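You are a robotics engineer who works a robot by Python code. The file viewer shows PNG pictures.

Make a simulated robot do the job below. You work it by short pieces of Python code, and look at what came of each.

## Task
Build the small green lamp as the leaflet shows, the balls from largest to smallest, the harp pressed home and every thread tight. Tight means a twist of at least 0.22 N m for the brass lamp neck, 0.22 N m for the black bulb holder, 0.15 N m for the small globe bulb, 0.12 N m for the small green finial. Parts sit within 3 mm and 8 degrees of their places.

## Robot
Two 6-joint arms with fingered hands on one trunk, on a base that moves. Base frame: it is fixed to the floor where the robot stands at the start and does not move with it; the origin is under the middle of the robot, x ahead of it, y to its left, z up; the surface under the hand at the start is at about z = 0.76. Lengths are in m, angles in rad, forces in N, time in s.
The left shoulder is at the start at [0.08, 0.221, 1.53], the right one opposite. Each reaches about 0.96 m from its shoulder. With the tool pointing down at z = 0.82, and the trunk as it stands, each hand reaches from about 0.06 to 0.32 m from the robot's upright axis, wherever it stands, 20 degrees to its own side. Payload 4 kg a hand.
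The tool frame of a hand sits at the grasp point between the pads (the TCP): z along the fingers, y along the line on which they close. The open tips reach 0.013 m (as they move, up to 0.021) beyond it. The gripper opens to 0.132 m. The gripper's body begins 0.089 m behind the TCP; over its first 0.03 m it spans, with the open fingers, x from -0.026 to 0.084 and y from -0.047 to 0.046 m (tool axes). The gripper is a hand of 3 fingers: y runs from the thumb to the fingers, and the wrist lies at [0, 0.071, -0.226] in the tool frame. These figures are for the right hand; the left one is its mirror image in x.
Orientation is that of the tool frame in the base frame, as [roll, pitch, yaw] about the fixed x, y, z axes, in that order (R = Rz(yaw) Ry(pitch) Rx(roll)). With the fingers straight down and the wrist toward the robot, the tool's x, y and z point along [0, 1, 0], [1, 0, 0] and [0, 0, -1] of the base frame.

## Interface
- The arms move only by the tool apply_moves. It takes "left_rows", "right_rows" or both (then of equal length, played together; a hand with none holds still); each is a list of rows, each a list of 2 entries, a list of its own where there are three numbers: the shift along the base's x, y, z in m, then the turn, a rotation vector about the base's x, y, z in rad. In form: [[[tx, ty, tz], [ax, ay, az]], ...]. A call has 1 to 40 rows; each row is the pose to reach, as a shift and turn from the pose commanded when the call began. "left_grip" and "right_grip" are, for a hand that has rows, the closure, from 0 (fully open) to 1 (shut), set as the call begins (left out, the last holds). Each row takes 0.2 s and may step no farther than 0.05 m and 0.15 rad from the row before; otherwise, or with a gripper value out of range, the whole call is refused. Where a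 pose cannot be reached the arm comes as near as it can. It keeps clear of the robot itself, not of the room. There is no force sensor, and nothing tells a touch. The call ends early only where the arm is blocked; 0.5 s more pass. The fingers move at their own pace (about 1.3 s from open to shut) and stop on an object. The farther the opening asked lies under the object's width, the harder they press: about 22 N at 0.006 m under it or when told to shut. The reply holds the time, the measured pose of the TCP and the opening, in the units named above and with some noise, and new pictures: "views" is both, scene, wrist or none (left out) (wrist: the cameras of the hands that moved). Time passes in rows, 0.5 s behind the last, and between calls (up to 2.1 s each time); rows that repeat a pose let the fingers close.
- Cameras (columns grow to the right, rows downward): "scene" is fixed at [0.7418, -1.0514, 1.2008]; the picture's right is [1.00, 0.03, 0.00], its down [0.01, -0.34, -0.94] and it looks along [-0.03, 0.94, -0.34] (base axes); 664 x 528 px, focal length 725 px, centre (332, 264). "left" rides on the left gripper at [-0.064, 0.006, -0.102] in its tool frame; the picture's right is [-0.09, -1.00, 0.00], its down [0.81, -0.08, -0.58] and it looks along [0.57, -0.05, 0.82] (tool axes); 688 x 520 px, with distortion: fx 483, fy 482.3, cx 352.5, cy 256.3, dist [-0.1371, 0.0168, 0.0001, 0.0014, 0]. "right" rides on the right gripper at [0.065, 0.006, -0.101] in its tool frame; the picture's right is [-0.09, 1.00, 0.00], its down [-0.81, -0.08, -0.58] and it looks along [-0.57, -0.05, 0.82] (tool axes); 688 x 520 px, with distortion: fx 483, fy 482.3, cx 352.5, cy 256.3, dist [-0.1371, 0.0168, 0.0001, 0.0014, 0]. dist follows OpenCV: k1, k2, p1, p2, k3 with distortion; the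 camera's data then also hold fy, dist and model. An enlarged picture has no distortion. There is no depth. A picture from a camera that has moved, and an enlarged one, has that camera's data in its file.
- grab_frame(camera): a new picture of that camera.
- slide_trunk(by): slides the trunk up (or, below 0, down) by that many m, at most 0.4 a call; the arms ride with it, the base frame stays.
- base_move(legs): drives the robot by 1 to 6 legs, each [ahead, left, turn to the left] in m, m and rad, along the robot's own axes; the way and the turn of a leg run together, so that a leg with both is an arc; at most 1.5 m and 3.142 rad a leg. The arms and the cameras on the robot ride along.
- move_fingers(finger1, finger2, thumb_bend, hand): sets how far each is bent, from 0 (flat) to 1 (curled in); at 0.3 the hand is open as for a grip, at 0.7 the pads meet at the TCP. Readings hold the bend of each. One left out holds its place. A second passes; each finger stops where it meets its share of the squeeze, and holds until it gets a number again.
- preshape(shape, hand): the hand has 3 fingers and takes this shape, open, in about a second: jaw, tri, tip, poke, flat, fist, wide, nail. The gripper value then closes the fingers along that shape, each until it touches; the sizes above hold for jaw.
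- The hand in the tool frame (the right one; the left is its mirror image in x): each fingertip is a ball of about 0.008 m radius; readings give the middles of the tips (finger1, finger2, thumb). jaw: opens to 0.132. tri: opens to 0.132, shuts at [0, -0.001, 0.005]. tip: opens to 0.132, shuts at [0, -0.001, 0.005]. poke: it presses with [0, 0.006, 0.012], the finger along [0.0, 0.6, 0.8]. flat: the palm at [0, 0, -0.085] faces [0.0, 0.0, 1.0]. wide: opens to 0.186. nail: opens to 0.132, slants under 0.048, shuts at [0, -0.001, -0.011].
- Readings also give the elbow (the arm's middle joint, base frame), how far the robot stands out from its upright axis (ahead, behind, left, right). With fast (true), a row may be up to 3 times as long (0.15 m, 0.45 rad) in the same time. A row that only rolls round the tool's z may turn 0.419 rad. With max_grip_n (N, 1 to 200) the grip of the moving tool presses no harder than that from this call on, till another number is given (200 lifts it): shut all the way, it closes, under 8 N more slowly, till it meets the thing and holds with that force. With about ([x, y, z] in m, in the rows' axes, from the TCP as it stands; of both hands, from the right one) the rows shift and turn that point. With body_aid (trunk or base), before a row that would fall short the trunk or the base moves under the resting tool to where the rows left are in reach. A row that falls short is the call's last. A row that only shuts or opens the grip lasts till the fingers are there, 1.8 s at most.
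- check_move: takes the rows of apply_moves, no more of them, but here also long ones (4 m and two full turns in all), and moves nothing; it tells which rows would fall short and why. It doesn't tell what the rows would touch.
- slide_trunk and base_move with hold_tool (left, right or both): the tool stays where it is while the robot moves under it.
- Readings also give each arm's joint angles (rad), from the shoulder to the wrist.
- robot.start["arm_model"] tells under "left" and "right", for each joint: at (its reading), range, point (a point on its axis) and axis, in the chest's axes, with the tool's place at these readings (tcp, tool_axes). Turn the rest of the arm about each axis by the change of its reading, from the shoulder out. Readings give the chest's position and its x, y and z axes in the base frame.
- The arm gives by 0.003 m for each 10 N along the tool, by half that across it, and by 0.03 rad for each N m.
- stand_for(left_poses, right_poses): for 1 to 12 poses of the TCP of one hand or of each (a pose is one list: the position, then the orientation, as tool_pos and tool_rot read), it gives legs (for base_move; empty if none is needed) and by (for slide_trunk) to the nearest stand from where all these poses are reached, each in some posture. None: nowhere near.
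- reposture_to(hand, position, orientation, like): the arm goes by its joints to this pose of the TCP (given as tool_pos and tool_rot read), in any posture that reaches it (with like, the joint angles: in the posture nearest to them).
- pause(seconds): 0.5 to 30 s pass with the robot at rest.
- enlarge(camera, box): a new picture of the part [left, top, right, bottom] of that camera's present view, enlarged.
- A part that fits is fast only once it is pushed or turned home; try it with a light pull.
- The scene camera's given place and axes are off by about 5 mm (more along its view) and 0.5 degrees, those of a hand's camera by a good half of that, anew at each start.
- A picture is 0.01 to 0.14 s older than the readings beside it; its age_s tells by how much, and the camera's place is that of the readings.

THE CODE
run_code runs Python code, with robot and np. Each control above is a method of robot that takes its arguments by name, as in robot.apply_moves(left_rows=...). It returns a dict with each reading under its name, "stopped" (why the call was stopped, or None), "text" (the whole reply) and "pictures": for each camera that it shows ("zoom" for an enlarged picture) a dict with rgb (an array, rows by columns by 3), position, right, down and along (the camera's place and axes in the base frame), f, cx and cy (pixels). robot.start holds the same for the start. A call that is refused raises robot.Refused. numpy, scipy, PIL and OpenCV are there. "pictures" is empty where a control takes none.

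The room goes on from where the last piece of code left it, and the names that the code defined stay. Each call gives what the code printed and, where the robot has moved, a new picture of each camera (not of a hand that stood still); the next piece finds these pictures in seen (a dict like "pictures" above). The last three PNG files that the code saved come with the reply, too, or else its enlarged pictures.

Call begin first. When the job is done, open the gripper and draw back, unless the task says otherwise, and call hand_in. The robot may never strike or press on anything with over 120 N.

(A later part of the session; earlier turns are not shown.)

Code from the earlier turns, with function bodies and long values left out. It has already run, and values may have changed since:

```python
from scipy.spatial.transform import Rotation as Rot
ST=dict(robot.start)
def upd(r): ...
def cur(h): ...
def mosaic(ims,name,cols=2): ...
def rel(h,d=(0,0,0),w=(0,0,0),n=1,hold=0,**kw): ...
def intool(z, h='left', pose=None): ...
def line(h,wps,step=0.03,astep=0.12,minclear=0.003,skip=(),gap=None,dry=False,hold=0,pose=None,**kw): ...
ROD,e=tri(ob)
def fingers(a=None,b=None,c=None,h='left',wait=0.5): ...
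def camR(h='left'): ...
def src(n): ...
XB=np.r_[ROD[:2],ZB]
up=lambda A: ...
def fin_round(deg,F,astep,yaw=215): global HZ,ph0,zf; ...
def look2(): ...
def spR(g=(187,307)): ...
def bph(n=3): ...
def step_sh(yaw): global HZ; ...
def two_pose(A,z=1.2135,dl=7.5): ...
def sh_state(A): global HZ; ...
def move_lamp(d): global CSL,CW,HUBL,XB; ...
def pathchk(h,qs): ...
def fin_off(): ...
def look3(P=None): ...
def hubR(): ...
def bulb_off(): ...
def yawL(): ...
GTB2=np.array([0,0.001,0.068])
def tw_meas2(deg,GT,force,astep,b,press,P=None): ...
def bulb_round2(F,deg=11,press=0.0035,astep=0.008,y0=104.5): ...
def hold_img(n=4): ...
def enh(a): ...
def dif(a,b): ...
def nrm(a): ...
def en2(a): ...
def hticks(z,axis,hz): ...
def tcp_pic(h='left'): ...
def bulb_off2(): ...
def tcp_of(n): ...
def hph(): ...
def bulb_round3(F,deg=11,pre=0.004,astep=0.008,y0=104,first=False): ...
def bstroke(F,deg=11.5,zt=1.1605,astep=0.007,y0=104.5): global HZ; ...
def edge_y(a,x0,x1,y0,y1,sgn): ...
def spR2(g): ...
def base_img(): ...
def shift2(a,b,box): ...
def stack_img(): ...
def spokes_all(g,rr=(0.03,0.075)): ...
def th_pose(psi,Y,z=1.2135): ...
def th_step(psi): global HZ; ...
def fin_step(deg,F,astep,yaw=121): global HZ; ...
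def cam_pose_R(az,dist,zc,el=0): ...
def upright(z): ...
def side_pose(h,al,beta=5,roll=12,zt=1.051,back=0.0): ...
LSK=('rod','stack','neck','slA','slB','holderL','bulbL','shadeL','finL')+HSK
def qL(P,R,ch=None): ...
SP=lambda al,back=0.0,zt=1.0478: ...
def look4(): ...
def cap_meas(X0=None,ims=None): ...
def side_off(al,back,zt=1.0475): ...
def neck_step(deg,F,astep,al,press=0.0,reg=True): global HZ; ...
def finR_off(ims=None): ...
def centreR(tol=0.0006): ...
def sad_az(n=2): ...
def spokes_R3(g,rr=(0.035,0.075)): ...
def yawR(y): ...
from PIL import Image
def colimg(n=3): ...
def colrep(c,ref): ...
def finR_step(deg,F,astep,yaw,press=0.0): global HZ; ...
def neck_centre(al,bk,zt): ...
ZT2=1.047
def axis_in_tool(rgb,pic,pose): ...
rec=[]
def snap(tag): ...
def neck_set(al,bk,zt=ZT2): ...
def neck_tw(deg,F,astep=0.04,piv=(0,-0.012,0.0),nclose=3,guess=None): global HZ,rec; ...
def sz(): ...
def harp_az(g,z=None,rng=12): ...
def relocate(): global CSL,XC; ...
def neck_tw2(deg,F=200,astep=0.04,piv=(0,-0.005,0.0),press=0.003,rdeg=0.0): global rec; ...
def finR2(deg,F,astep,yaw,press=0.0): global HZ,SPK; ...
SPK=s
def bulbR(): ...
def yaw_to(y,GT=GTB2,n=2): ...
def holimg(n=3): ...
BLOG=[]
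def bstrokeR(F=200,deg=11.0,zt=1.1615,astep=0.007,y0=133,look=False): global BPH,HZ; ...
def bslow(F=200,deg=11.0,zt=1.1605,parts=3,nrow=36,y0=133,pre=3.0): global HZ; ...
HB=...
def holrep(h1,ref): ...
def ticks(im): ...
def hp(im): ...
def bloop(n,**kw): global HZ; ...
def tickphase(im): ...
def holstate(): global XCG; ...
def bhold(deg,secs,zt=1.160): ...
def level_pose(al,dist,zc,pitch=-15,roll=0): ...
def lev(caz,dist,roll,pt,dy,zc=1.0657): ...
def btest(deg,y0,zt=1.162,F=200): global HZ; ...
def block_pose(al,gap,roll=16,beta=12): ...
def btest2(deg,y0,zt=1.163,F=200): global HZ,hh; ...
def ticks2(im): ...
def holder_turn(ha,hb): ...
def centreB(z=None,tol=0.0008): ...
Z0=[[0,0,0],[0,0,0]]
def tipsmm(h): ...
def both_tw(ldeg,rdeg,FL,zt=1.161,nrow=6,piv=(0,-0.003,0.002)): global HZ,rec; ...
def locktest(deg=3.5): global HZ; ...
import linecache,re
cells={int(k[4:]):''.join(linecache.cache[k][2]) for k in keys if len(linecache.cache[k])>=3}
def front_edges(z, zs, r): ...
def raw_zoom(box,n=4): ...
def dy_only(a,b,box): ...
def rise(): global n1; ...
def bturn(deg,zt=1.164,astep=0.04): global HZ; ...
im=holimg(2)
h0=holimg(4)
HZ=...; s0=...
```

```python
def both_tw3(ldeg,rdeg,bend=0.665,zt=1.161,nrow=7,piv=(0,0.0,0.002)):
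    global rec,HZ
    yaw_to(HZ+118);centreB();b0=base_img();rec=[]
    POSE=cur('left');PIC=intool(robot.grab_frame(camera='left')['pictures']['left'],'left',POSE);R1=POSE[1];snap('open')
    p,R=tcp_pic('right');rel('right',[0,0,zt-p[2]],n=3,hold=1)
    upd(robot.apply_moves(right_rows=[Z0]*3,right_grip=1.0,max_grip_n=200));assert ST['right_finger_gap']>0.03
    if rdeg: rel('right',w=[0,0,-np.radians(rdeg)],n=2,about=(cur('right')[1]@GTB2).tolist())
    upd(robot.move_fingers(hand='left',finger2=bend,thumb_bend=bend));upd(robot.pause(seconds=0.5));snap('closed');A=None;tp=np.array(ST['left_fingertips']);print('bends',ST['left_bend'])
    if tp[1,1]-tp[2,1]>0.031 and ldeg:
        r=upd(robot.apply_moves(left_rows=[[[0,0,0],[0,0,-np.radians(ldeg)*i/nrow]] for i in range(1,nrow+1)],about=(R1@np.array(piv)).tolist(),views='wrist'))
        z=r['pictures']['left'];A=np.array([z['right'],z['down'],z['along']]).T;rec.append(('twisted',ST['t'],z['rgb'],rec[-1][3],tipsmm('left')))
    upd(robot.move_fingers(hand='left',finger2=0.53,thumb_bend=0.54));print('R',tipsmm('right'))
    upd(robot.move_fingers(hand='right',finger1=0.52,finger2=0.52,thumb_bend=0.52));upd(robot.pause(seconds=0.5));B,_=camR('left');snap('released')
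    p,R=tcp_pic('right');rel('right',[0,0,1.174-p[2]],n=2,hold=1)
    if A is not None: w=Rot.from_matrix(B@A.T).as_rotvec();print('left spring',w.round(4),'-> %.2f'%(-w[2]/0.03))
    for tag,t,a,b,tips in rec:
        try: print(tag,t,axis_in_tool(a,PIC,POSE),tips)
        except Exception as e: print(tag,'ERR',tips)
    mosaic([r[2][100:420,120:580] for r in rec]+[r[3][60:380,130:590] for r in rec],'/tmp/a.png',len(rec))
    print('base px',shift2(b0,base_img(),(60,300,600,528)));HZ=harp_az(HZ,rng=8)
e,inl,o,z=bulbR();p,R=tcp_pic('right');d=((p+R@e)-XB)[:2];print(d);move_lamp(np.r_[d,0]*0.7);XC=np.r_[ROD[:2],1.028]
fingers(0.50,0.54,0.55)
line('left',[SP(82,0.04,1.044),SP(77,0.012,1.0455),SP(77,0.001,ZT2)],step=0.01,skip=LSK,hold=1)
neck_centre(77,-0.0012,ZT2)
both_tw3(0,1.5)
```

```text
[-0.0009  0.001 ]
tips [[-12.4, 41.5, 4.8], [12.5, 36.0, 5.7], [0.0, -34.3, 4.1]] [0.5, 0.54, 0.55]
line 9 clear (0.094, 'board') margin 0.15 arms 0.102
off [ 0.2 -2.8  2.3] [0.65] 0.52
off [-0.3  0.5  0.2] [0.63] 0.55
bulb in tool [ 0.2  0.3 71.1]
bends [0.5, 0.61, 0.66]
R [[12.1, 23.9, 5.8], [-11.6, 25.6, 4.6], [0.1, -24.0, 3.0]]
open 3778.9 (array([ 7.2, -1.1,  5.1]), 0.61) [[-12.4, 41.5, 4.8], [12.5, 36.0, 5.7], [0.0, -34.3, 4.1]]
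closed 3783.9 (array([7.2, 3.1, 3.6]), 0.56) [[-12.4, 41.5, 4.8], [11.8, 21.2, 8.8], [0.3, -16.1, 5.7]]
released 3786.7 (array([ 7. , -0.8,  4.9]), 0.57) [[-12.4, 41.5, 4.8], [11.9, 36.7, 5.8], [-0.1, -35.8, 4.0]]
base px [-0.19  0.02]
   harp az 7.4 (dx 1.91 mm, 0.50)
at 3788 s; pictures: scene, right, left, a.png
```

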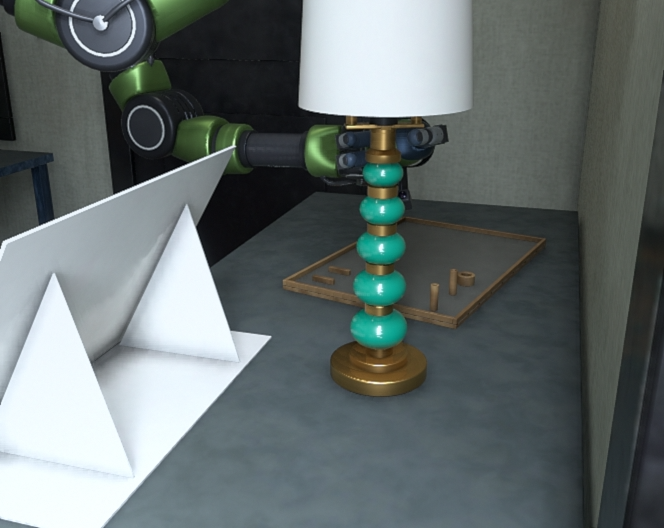

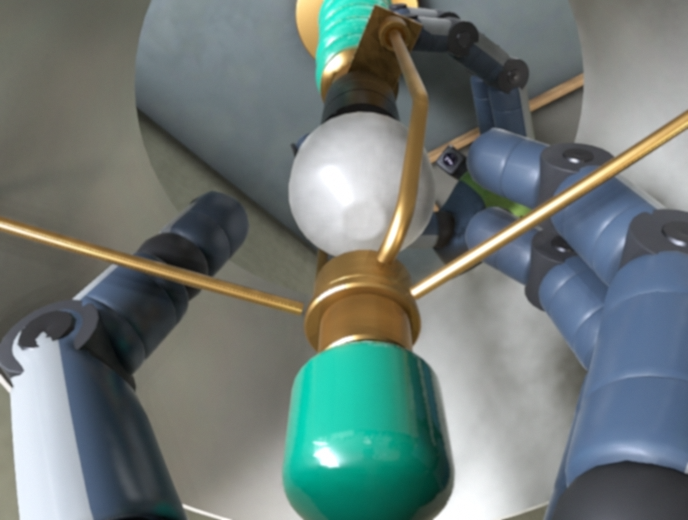

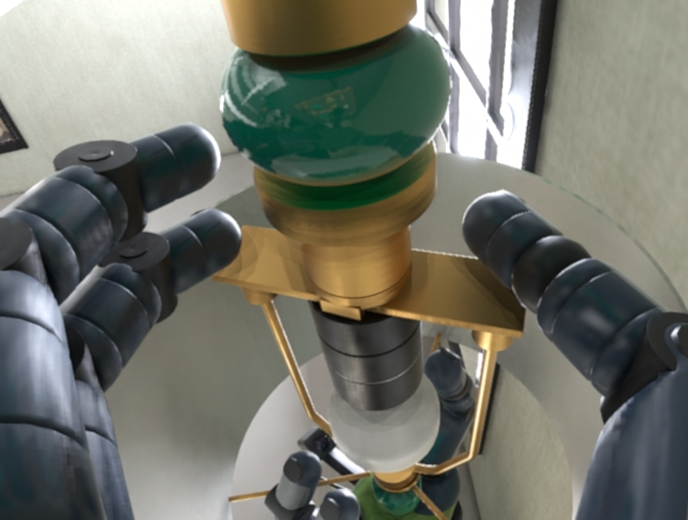

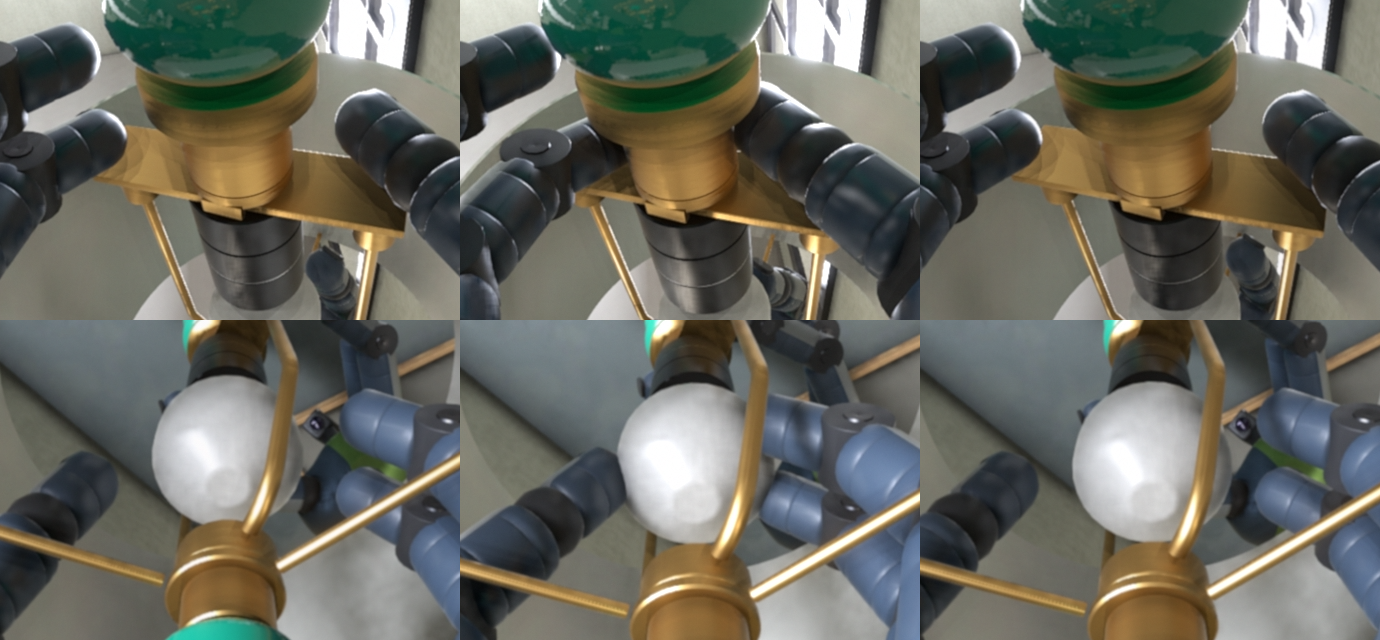

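```python
neck_set(77,-0.0014)
rel('left',-0.002*cur('left')[1][:,1]*np.array([1,1,0])*-1,hold=1)
both_tw3(16,1.5,piv=(0,0.003,0.002))
```

```text
off [-0.8  0.7  0.3] [0.62] 0.5
off [-0.7  0.6  0.6] [0.62] 0.49
off [ 0.3  0.6 -1.6] [0.66] 0.65
off [-0.1  0.  -0. ] [0.66] 0.59
bulb in tool [ 0.1  1.4 74.6]
bends [0.5, 0.64, 0.65]
R [[11.4, 24.5, 5.3], [-11.6, 25.7, 4.8], [0.4, -23.3, 3.8]]
left spring [ 0.0019 -0.0014 -0.0076] -> 0.25
open 3791.3 (array([ 5.7, -3.6,  5.3]), 0.62) [[-12.4, 41.5, 4.8], [11.9, 36.7, 5.8], [-0.1, -35.8, 4.0]]
closed 3796.3 (array([ 5.3, -1.9,  6. ]), 0.56) [[-12.4, 41.5, 4.8], [12.4, 17.0, 6.0], [-0.2, -21.3, 6.2]]
twisted 3798.2 (array([ 7.8, -2.5,  5.6]), 0.54) [[-12.4, 41.5, 4.8], [11.7, 16.7, 6.5], [-0.1, -21.5, 6.4]]
released 3800.9 (array([ 8.7, -3.7,  5. ]), 0.56) [[-12.4, 41.5, 4.8], [12.0, 35.4, 4.9], [0.2, -36.5, 3.8]]
base px [-0.11 -0.  ]
   harp az 6.4 (dx 1.75 mm, 0.46)
at 3802 s; pictures: scene, left, a.png
```

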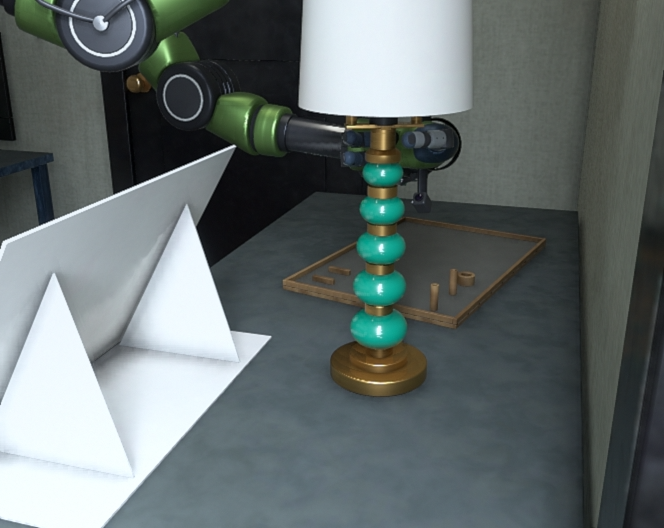

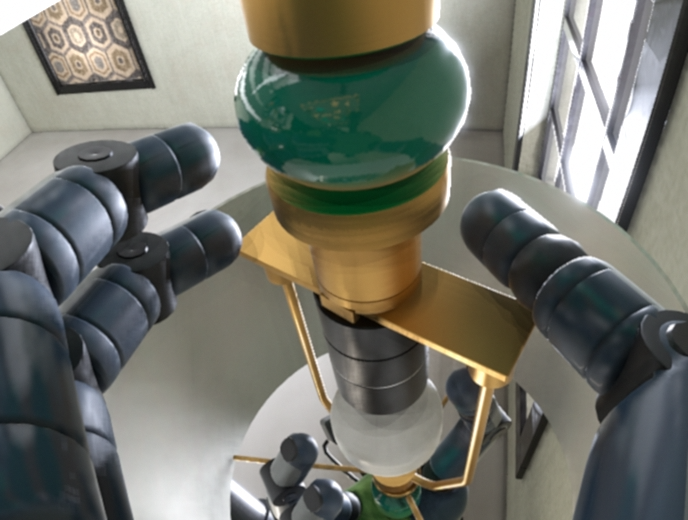

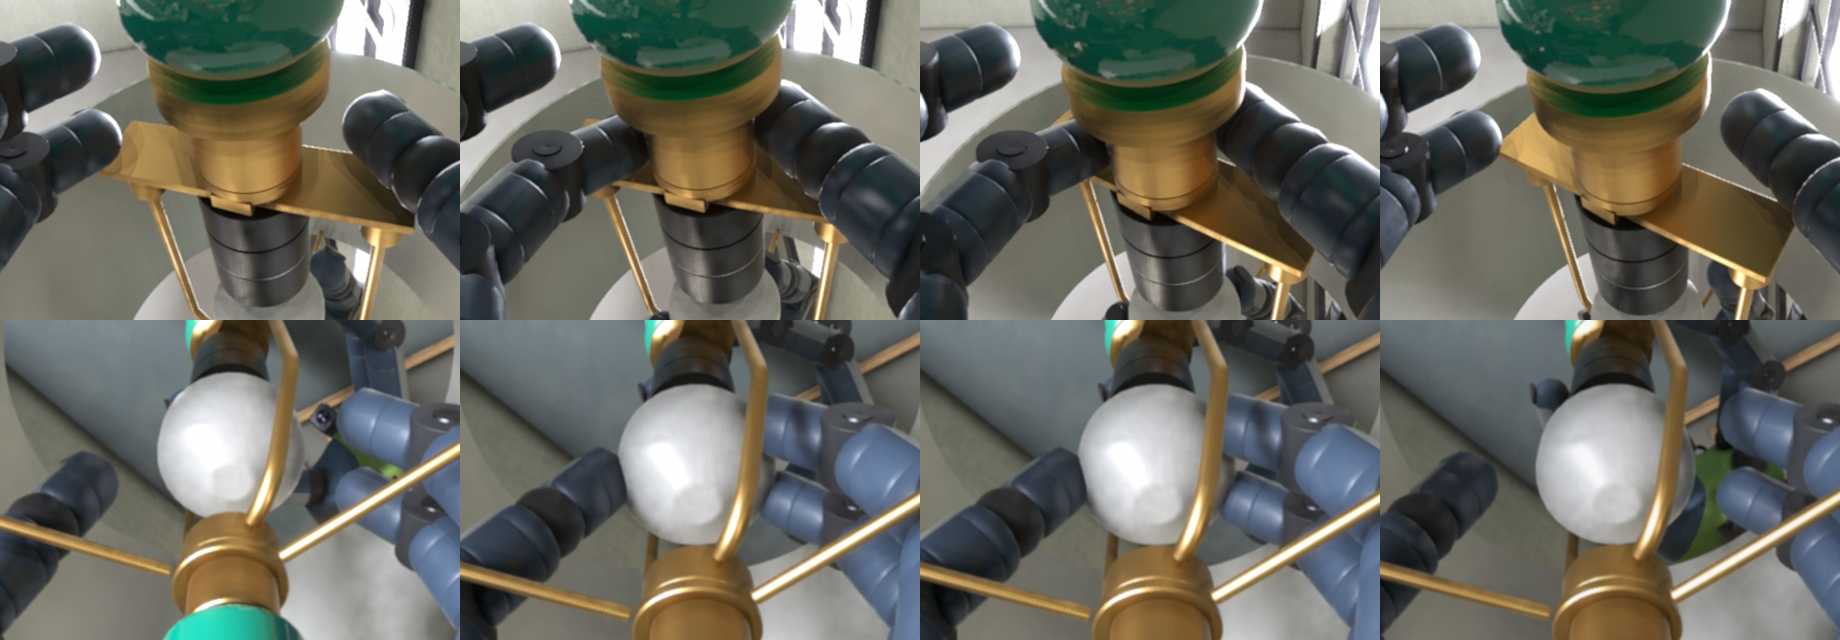

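```python
neck_set(78,-0.0014)
rel('left',0.002*cur('left')[1][:,1]*np.array([1,1,0]),hold=1)
both_tw3(20,1.5,bend=0.685,nrow=7,piv=(0,0.003,0.002))
```

```text
off [ 3.6  0.6 -0.9] [0.63] 0.56
off [0.5 0.4 0.4] [0.62] 0.59
bulb in tool [-0.1  1.4 73.3]
bends [0.5, 0.63, 0.66]
R [[12.7, 22.7, 4.2], [-12.5, 25.7, 5.3], [-0.1, -23.9, 3.9]]
left spring [ 0.0018  0.0002 -0.0122] -> 0.41
open 3805.5 (array([ 6.9, -3.7,  4.6]), 0.67) [[-12.4, 41.5, 4.8], [12.0, 35.4, 4.9], [0.2, -36.5, 3.8]]
closed 3810.6 (array([7.2, 0.7, 3.8]), 0.6) [[-12.4, 41.5, 4.8], [11.9, 19.7, 7.7], [0.7, -18.8, 6.3]]
twisted 3812.5 (array([8.3, 1.9, 5.5]), 0.47) [[-12.4, 41.5, 4.8], [11.9, 21.3, 8.8], [0.6, -15.6, 4.4]]
released 3815.5 (array([ 8.9, -3.6,  5.1]), 0.49) [[-12.4, 41.5, 4.8], [12.4, 35.8, 5.3], [0.5, -36.3, 4.5]]
base px [-2.87  1.  ]
   harp az 6.0 (dx 1.22 mm, 0.53)
at 3817 s; pictures: scene, left, a.png
```

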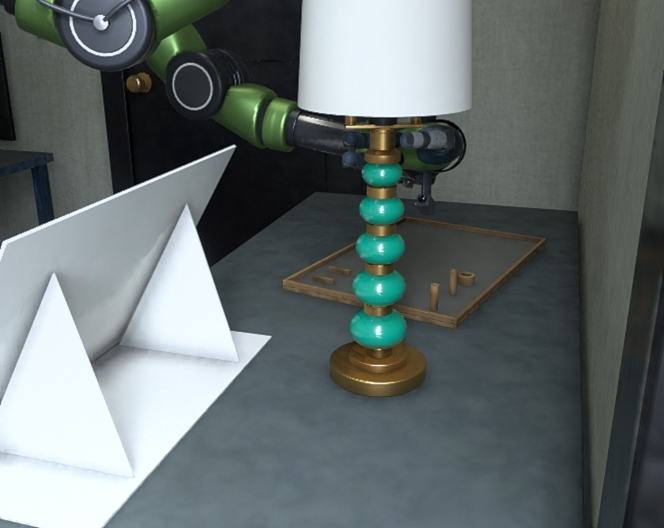

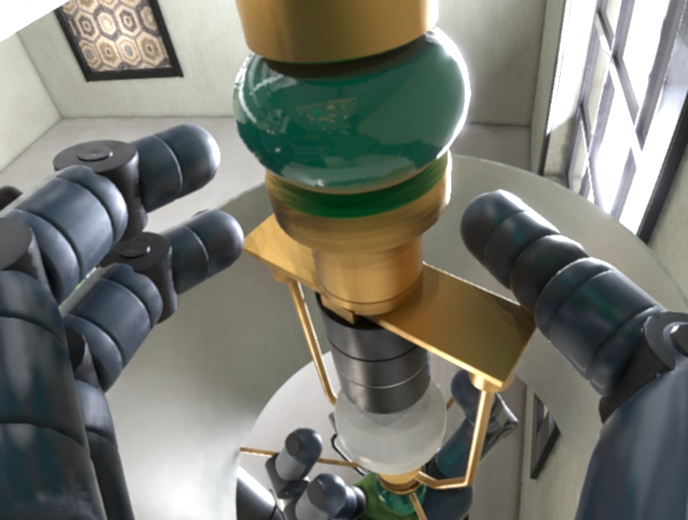

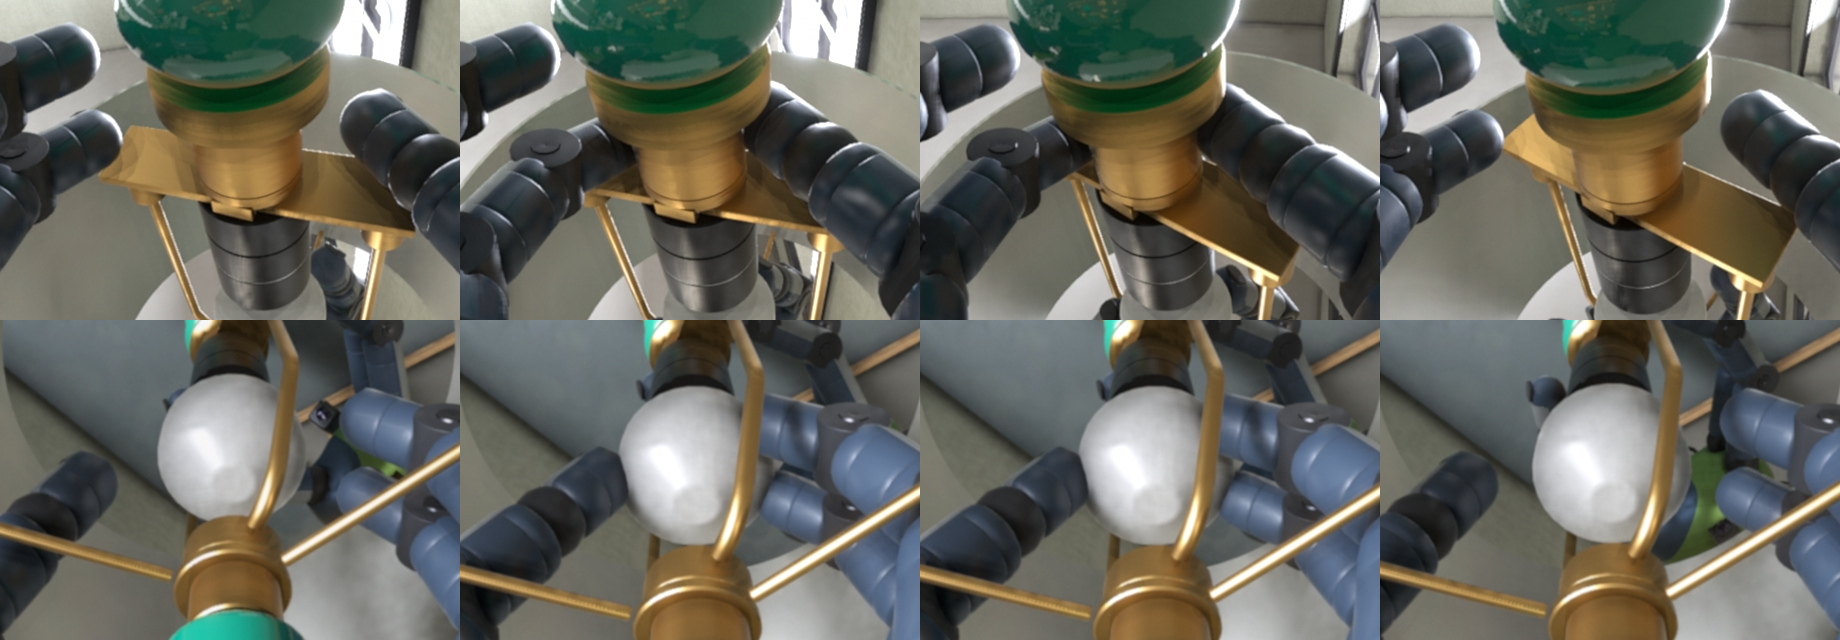

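```python
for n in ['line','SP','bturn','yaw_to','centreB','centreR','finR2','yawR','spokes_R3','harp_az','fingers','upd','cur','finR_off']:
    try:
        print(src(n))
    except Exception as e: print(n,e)
print(ROD,HZ,SPK)
print(cur('left'),cur('right'))
```

```text
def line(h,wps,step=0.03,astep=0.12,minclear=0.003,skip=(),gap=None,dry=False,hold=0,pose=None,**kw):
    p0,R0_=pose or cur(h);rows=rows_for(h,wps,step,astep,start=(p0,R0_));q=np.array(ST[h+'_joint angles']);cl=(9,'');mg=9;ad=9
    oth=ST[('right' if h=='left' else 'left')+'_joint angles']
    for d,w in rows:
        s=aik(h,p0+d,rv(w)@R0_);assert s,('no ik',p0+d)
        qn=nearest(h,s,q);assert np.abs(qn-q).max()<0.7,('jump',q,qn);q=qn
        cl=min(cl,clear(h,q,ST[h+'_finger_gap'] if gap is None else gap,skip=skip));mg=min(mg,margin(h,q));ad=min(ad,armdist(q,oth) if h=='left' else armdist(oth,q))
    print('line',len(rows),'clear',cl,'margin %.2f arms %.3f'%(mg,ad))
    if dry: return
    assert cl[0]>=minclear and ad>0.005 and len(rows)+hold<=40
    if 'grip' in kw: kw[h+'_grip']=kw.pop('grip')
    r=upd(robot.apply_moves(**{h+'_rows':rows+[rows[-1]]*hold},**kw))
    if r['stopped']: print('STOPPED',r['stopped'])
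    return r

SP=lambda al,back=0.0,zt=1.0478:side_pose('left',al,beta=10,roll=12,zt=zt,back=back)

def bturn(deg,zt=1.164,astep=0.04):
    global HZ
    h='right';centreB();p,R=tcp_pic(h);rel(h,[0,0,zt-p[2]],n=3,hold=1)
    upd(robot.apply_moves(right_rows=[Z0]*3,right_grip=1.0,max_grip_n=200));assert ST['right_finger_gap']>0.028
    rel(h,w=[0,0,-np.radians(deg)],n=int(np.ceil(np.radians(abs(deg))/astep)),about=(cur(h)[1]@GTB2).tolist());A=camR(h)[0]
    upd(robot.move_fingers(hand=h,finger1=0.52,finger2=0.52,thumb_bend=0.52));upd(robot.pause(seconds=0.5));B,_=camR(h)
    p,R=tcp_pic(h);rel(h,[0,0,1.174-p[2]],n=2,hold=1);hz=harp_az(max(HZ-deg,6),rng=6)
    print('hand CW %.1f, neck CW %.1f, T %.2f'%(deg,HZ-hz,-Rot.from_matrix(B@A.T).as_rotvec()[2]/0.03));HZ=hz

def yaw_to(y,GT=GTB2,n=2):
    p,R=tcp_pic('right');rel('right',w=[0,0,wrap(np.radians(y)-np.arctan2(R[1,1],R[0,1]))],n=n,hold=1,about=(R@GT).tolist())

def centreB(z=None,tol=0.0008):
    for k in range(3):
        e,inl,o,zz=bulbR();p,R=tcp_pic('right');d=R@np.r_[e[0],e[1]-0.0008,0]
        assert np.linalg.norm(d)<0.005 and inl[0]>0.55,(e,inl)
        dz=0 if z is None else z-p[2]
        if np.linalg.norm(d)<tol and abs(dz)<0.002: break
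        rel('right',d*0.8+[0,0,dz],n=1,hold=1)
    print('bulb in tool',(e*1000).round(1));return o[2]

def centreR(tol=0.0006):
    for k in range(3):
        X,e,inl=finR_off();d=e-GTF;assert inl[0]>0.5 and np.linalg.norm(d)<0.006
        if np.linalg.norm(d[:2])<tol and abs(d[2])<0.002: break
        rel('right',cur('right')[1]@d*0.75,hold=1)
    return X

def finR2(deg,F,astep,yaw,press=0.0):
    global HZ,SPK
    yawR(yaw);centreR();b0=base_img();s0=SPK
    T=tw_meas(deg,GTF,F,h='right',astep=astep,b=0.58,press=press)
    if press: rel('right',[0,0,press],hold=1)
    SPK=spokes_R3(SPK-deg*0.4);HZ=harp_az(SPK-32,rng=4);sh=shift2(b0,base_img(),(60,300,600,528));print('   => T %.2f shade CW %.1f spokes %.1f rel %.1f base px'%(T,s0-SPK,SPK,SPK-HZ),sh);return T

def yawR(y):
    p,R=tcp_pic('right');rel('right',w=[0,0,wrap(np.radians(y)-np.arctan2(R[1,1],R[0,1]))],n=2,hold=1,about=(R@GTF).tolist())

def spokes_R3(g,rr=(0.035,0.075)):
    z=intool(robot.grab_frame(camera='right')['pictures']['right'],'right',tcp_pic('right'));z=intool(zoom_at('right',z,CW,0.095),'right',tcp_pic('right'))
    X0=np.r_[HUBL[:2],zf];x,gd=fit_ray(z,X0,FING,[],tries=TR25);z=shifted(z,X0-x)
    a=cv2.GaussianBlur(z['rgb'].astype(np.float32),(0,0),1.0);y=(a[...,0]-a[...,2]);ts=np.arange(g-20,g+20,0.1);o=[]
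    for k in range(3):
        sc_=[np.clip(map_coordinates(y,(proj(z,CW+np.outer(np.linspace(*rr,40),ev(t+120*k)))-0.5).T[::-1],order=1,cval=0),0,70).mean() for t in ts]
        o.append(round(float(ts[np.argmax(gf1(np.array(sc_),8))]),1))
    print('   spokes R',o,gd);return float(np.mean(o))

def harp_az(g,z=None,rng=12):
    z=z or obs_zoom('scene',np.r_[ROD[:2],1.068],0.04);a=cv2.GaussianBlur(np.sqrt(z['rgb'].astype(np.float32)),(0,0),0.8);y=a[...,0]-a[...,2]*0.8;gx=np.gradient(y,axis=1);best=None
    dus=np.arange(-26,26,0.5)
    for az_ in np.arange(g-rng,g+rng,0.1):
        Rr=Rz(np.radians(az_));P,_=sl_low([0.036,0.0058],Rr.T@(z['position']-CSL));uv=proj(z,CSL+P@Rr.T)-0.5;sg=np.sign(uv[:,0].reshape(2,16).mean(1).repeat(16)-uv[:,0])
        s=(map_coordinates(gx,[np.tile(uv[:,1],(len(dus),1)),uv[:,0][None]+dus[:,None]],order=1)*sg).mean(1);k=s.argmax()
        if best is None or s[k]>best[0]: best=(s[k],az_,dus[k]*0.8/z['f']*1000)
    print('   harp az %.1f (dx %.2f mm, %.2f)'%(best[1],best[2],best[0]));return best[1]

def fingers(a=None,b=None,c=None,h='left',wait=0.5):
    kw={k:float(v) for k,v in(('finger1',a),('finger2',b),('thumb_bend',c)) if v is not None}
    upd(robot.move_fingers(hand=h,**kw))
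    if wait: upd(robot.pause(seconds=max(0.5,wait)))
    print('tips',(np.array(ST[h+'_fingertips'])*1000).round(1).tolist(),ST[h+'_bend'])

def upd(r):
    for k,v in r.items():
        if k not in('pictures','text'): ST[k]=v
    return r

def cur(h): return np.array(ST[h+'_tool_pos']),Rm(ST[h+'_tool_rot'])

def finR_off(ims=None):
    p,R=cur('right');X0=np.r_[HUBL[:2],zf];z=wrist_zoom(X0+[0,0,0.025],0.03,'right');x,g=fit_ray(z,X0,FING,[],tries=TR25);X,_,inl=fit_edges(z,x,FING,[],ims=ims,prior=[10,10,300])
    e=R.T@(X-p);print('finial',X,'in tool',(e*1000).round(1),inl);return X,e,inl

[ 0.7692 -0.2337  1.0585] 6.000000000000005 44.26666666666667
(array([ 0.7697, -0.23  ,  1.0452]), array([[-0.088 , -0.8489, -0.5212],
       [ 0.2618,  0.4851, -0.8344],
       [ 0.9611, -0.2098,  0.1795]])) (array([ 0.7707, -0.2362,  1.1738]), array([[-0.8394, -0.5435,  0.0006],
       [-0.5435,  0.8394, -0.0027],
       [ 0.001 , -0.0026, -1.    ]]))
at 3817 s; pictures: none, as the robot has not moved
```

```python
print(LSK, ST['left_finger_gap'], ST['left_bend'])
line('left',[SP(62,0.0,1.046),SP(72,0.03,1.045),SP(80,0.07,1.043)],step=0.012,skip=LSK,hold=1,dry=True)
b0=base_img()
line('left',[SP(62,0.0,1.046),SP(72,0.03,1.045),SP(80,0.07,1.043)],step=0.012,skip=LSK,hold=1)
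print(cur('left'));print(harp_az(6,rng=6), shift2(b0,base_img(),(60,300,600,528)))
```

```text
('rod', 'stack', 'neck', 'slA', 'slB', 'holderL', 'bulbL', 'shadeL', 'finL', 'harp', 'harpA', 'harpB', 'harpA2', 'harpB2') 0.0622 [0.5, 0.53, 0.54]
line 8 clear (0.114, 'board') margin 0.14 arms 0.105
line 8 clear (0.114, 'board') margin 0.14 arms 0.105
(array([ 0.7814, -0.1602,  1.0299]), array([[-0.1719, -0.9698, -0.173 ],
       [ 0.1999,  0.1376, -0.9701],
       [ 0.9646, -0.2013,  0.1702]]))
   harp az 7.1 (dx 1.14 mm, 0.48)
7.1000000000000005 [ 0.01 -0.  ]
at 3819 s; pictures: scene, left, 8649_zoom.png, 8651_zoom.png, 8653_zoom.png
```

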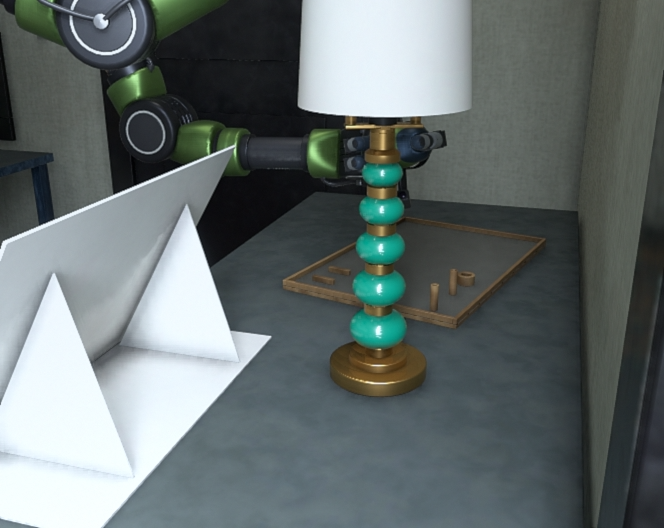

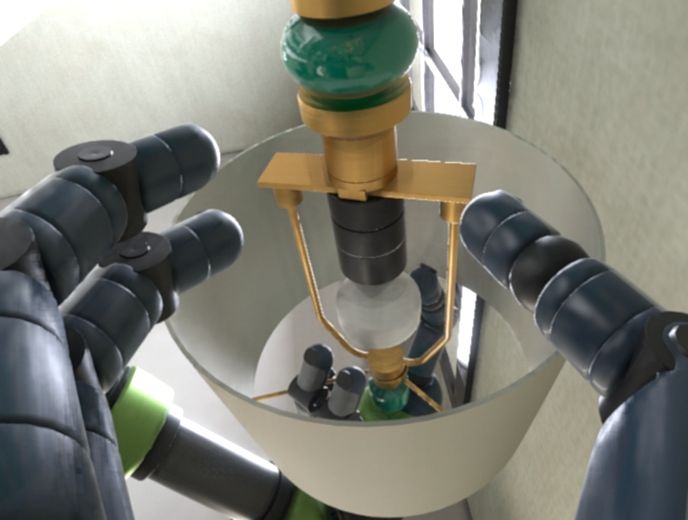

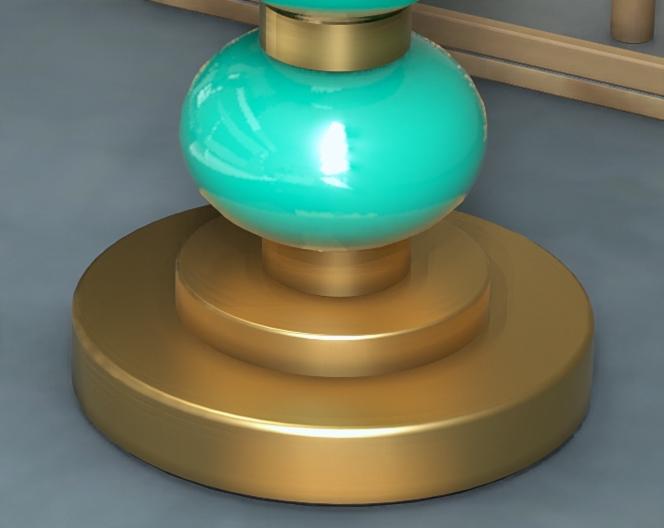

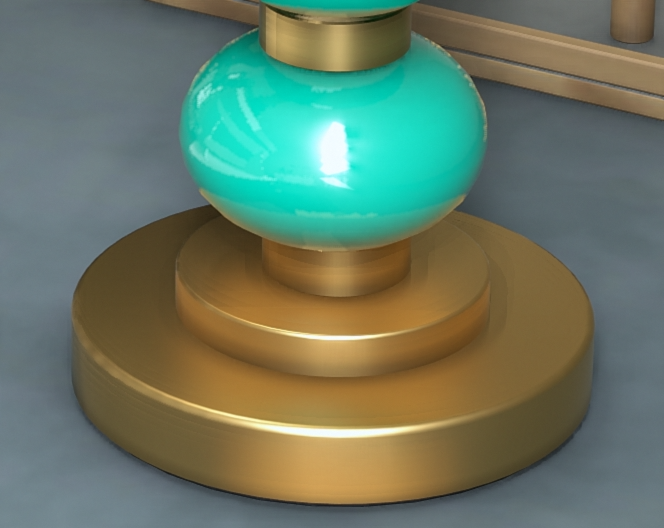

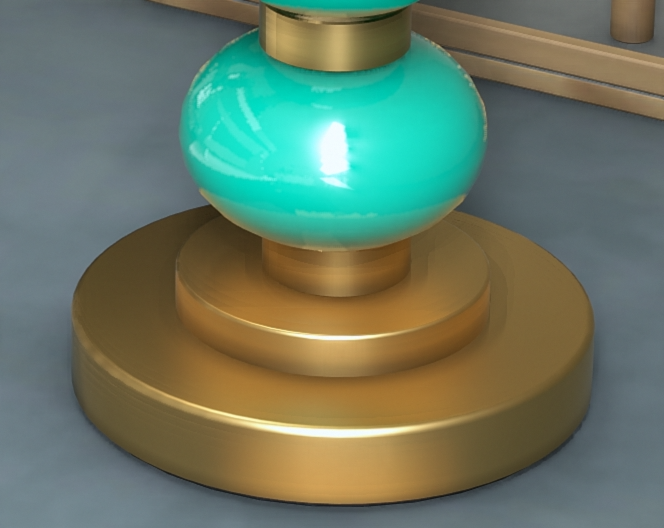

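```python
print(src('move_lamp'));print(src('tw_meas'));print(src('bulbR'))
line('left',[SP(85,0.11,1.043)],step=0.012,skip=LSK,hold=1)
for k in range(3): harp_az(6,rng=6)
p,R=tcp_pic('right');print(p,np.degrees(np.arctan2(R[1,1],R[0,1])))
print(bulbR())
```

```text
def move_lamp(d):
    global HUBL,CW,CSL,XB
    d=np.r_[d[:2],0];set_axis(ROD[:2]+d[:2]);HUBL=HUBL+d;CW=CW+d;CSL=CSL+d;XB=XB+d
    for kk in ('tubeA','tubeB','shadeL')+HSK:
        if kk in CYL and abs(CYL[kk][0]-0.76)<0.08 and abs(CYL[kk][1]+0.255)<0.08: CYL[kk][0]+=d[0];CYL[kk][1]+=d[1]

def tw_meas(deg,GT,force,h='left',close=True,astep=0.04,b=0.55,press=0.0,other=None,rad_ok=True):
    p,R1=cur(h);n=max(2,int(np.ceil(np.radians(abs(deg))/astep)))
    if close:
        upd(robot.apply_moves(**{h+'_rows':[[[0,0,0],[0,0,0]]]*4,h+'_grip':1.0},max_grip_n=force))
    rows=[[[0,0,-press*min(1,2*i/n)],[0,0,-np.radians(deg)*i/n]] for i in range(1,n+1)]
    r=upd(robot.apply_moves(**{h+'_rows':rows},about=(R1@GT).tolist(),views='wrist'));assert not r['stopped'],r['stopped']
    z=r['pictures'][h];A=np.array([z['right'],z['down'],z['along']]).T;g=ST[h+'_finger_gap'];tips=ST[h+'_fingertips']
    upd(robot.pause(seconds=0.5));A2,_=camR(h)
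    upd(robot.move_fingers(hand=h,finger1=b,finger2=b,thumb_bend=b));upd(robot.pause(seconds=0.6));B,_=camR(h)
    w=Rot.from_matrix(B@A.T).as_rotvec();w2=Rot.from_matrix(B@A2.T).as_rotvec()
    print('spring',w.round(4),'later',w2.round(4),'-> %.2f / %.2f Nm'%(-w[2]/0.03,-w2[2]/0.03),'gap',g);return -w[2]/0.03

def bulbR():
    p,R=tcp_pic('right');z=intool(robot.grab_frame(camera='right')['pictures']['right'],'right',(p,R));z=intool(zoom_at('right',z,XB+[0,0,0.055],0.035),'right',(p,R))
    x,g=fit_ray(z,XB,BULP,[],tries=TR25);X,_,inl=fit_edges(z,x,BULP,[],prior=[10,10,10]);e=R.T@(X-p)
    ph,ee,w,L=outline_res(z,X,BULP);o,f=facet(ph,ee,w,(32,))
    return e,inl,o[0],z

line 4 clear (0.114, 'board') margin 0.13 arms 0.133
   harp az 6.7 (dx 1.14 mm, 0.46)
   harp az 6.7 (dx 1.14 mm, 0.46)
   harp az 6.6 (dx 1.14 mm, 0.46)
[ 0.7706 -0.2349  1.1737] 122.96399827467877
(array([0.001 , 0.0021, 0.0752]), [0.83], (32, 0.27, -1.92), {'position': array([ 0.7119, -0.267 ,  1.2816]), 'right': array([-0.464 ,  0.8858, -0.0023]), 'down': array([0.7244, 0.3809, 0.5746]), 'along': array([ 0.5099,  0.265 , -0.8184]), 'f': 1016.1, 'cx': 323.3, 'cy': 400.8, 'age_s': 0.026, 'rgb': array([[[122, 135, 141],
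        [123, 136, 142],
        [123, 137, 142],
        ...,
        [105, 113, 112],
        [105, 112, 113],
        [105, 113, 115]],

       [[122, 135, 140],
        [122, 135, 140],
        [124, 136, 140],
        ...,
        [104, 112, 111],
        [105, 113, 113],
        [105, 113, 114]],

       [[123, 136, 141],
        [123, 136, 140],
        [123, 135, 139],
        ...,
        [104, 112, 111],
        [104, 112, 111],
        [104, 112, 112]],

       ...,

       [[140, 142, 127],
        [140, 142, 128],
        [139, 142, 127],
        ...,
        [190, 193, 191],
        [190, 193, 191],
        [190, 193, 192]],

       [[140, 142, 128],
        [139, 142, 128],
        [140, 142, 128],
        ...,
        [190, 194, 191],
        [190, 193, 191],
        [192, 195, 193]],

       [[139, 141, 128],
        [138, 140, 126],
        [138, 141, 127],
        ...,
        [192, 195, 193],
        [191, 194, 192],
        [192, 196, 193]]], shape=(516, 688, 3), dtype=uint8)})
at 3820 s; pictures: scene, left, 8659_zoom.png, 8661_zoom.png, 8665_zoom.png
```

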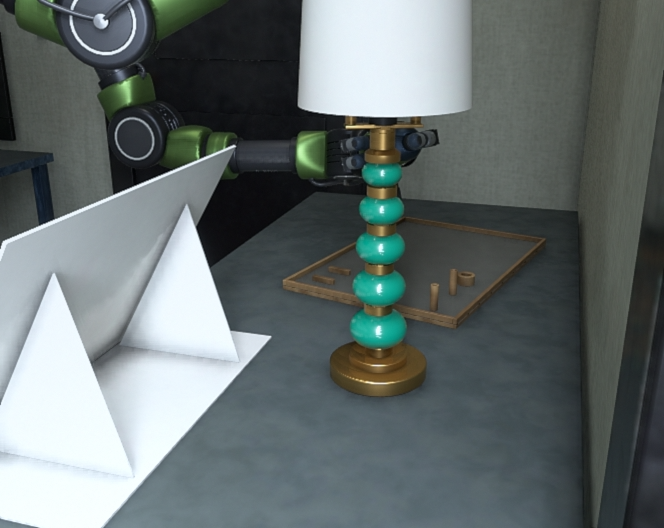

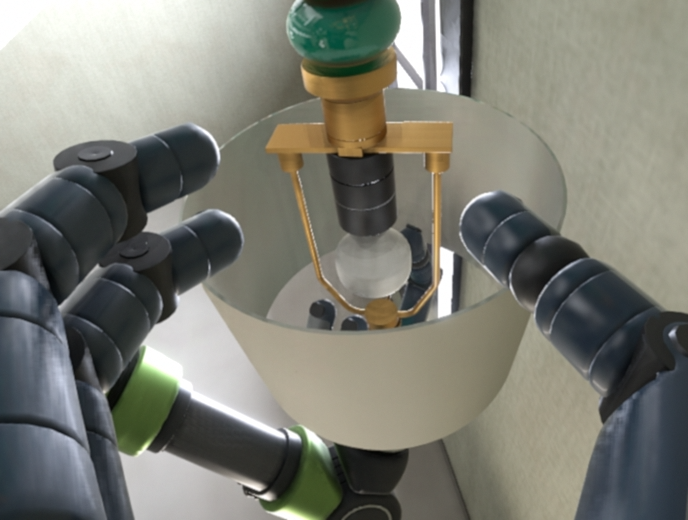

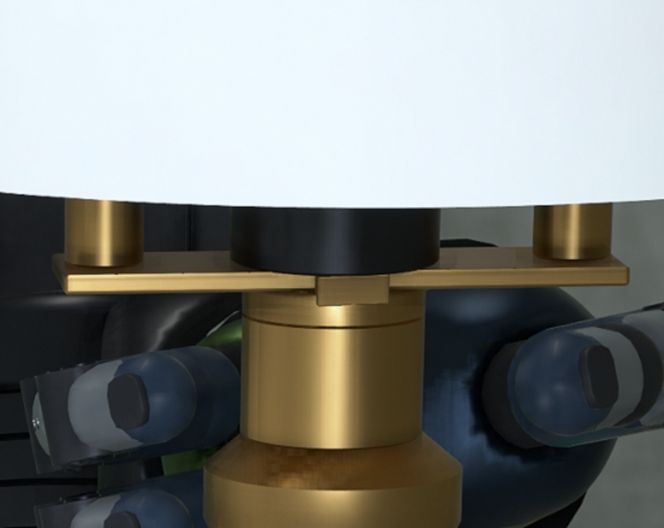

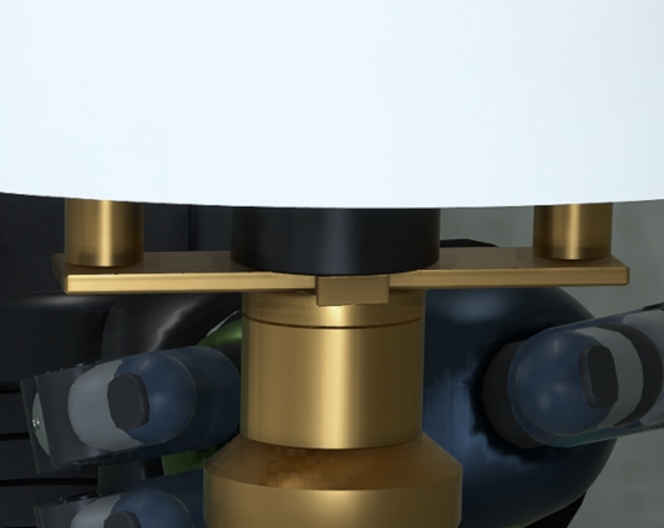

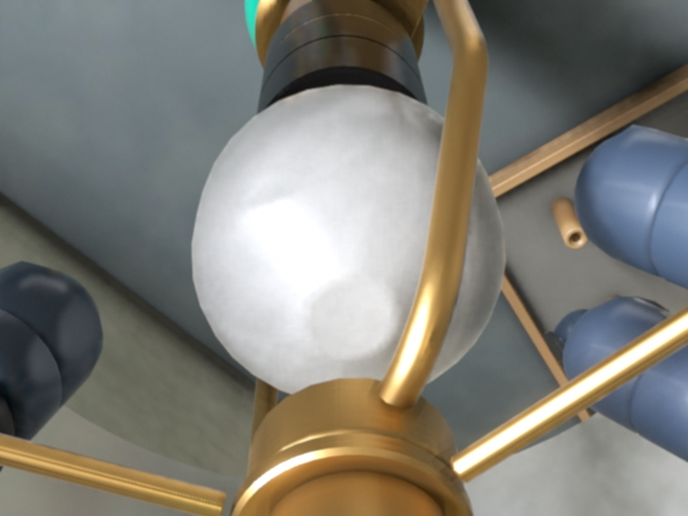

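```python
HZ=6.6
b0=base_img()
yaw_to(HZ+121);bturn(10,zt=1.161,astep=0.015)
print(shift2(b0,base_img(),(60,300,600,528)))
p,R=tcp_pic('right');print(p,np.degrees(np.arctan2(R[1,1],R[0,1])))
```

```text
bulb in tool [ 0.4  0.2 76.1]
   harp az 6.6 (dx 1.14 mm, 0.46)
hand CW 10.0, neck CW -0.0, T 0.64
[-0.07 -0.03]
[ 0.7691 -0.2338  1.1729] 117.57399221717682
at 3829 s; pictures: scene, right, 8697_zoom.png, 8699_zoom.png, 8701_zoom.png
```

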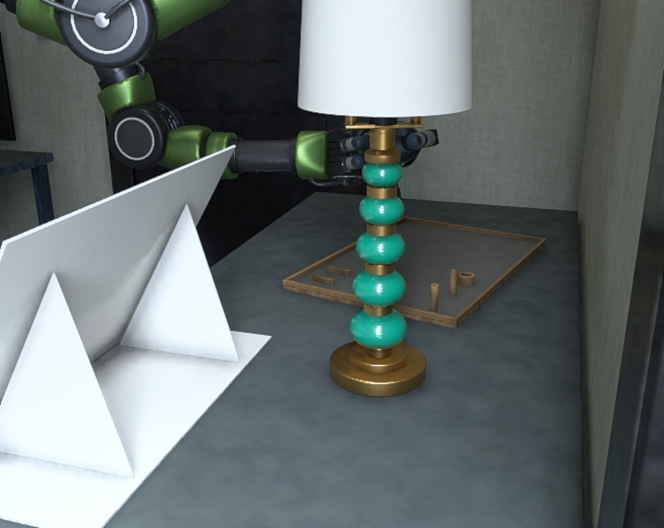

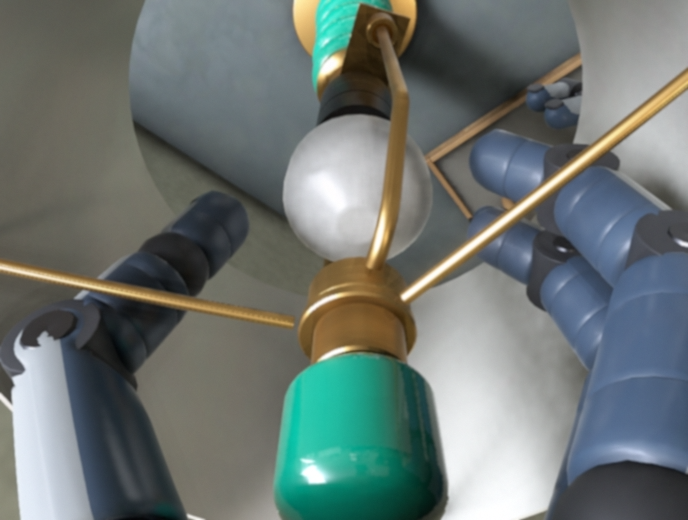

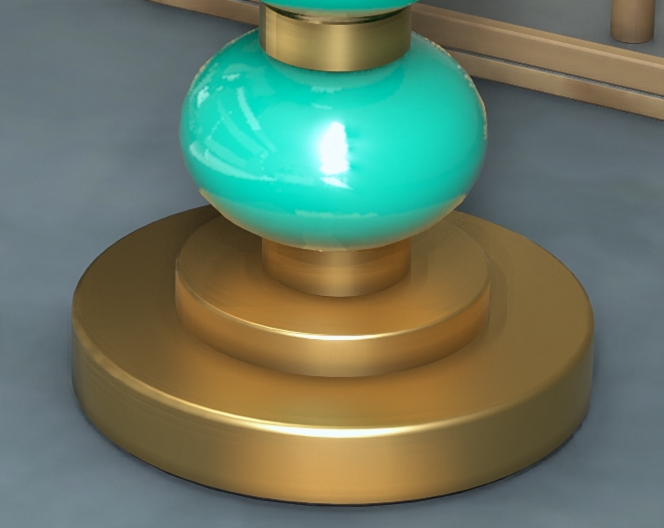

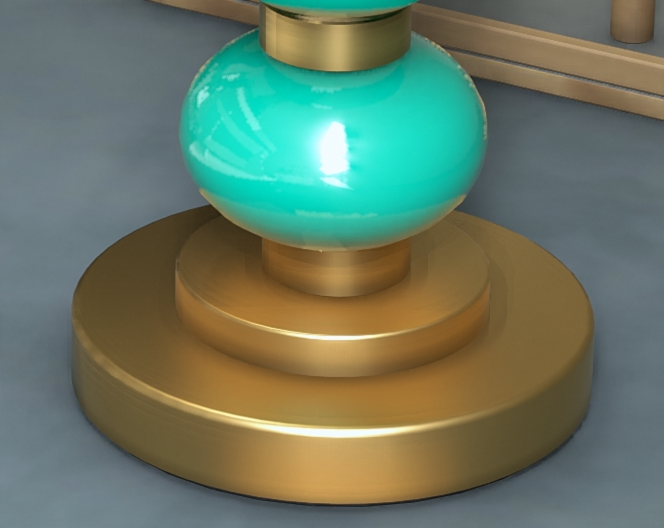

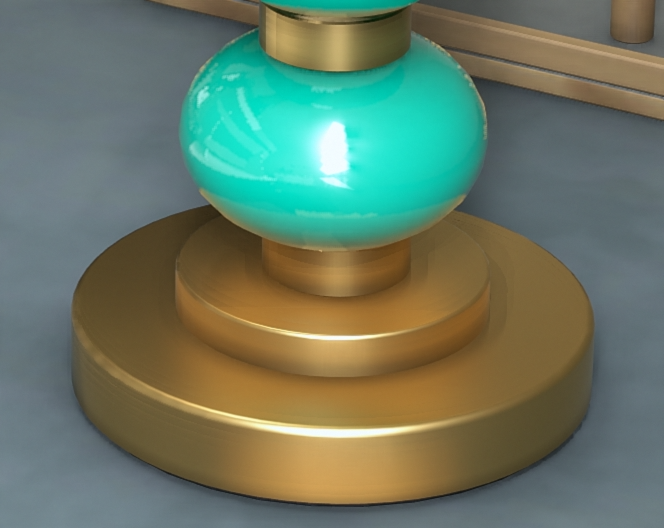

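```python
yaw_to(HZ+116);centreB(1.177)
print([ (k,ST[k]) for k in ST if 'chest' in k or 'trunk' in k])
for k in range(3):
    r=upd(robot.slide_trunk(by=0.0287,hold_tool='both'));print(r['stopped'],[ (k,ST[k]) for k in ST if 'chest' in k and 'pos' in k or k=='chest'],cur('right')[0],cur('left')[0])
    centreB(1.178)
harp_az(6,rng=6)
p,R=tcp_pic('right');print(p,np.degrees(np.arctan2(R[1,1],R[0,1])))
```

```text
bulb in tool [ 0.2  0.7 78.9]
[('trunk travel left (down, up)', [-0.594, 0.246]), ('chest position', [0.1187, 0.0029, 1.3415]), ('chest axes', [[0.9596, -0.2814, -0.0033], [0.2814, 0.9596, -0.0007], [0.0034, -0.0002, 1.0]])]
None [('chest position', [0.1184, 0.0031, 1.3686])] [ 0.7696 -0.2347  1.1773] [ 0.7803 -0.1218  1.024 ]
bulb in tool [ 0.3  0.9 78.5]
None [('chest position', [0.1178, 0.0032, 1.3965])] [ 0.7686 -0.234   1.1783] [ 0.7804 -0.1231  1.0235]
bulb in tool [ 0.3  0.8 78.4]
None [('chest position', [0.1181, 0.0027, 1.4245])] [ 0.7688 -0.2337  1.1784] [ 0.7804 -0.1233  1.0237]
bulb in tool [ 0.6  0.6 78.4]
   harp az 6.5 (dx 1.14 mm, 0.46)
[ 0.7698 -0.2337  1.1777] 122.43845166710187
at 3835 s; pictures: scene, right, 8728_zoom.png, 8733_zoom.png, 8736_zoom.png
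```

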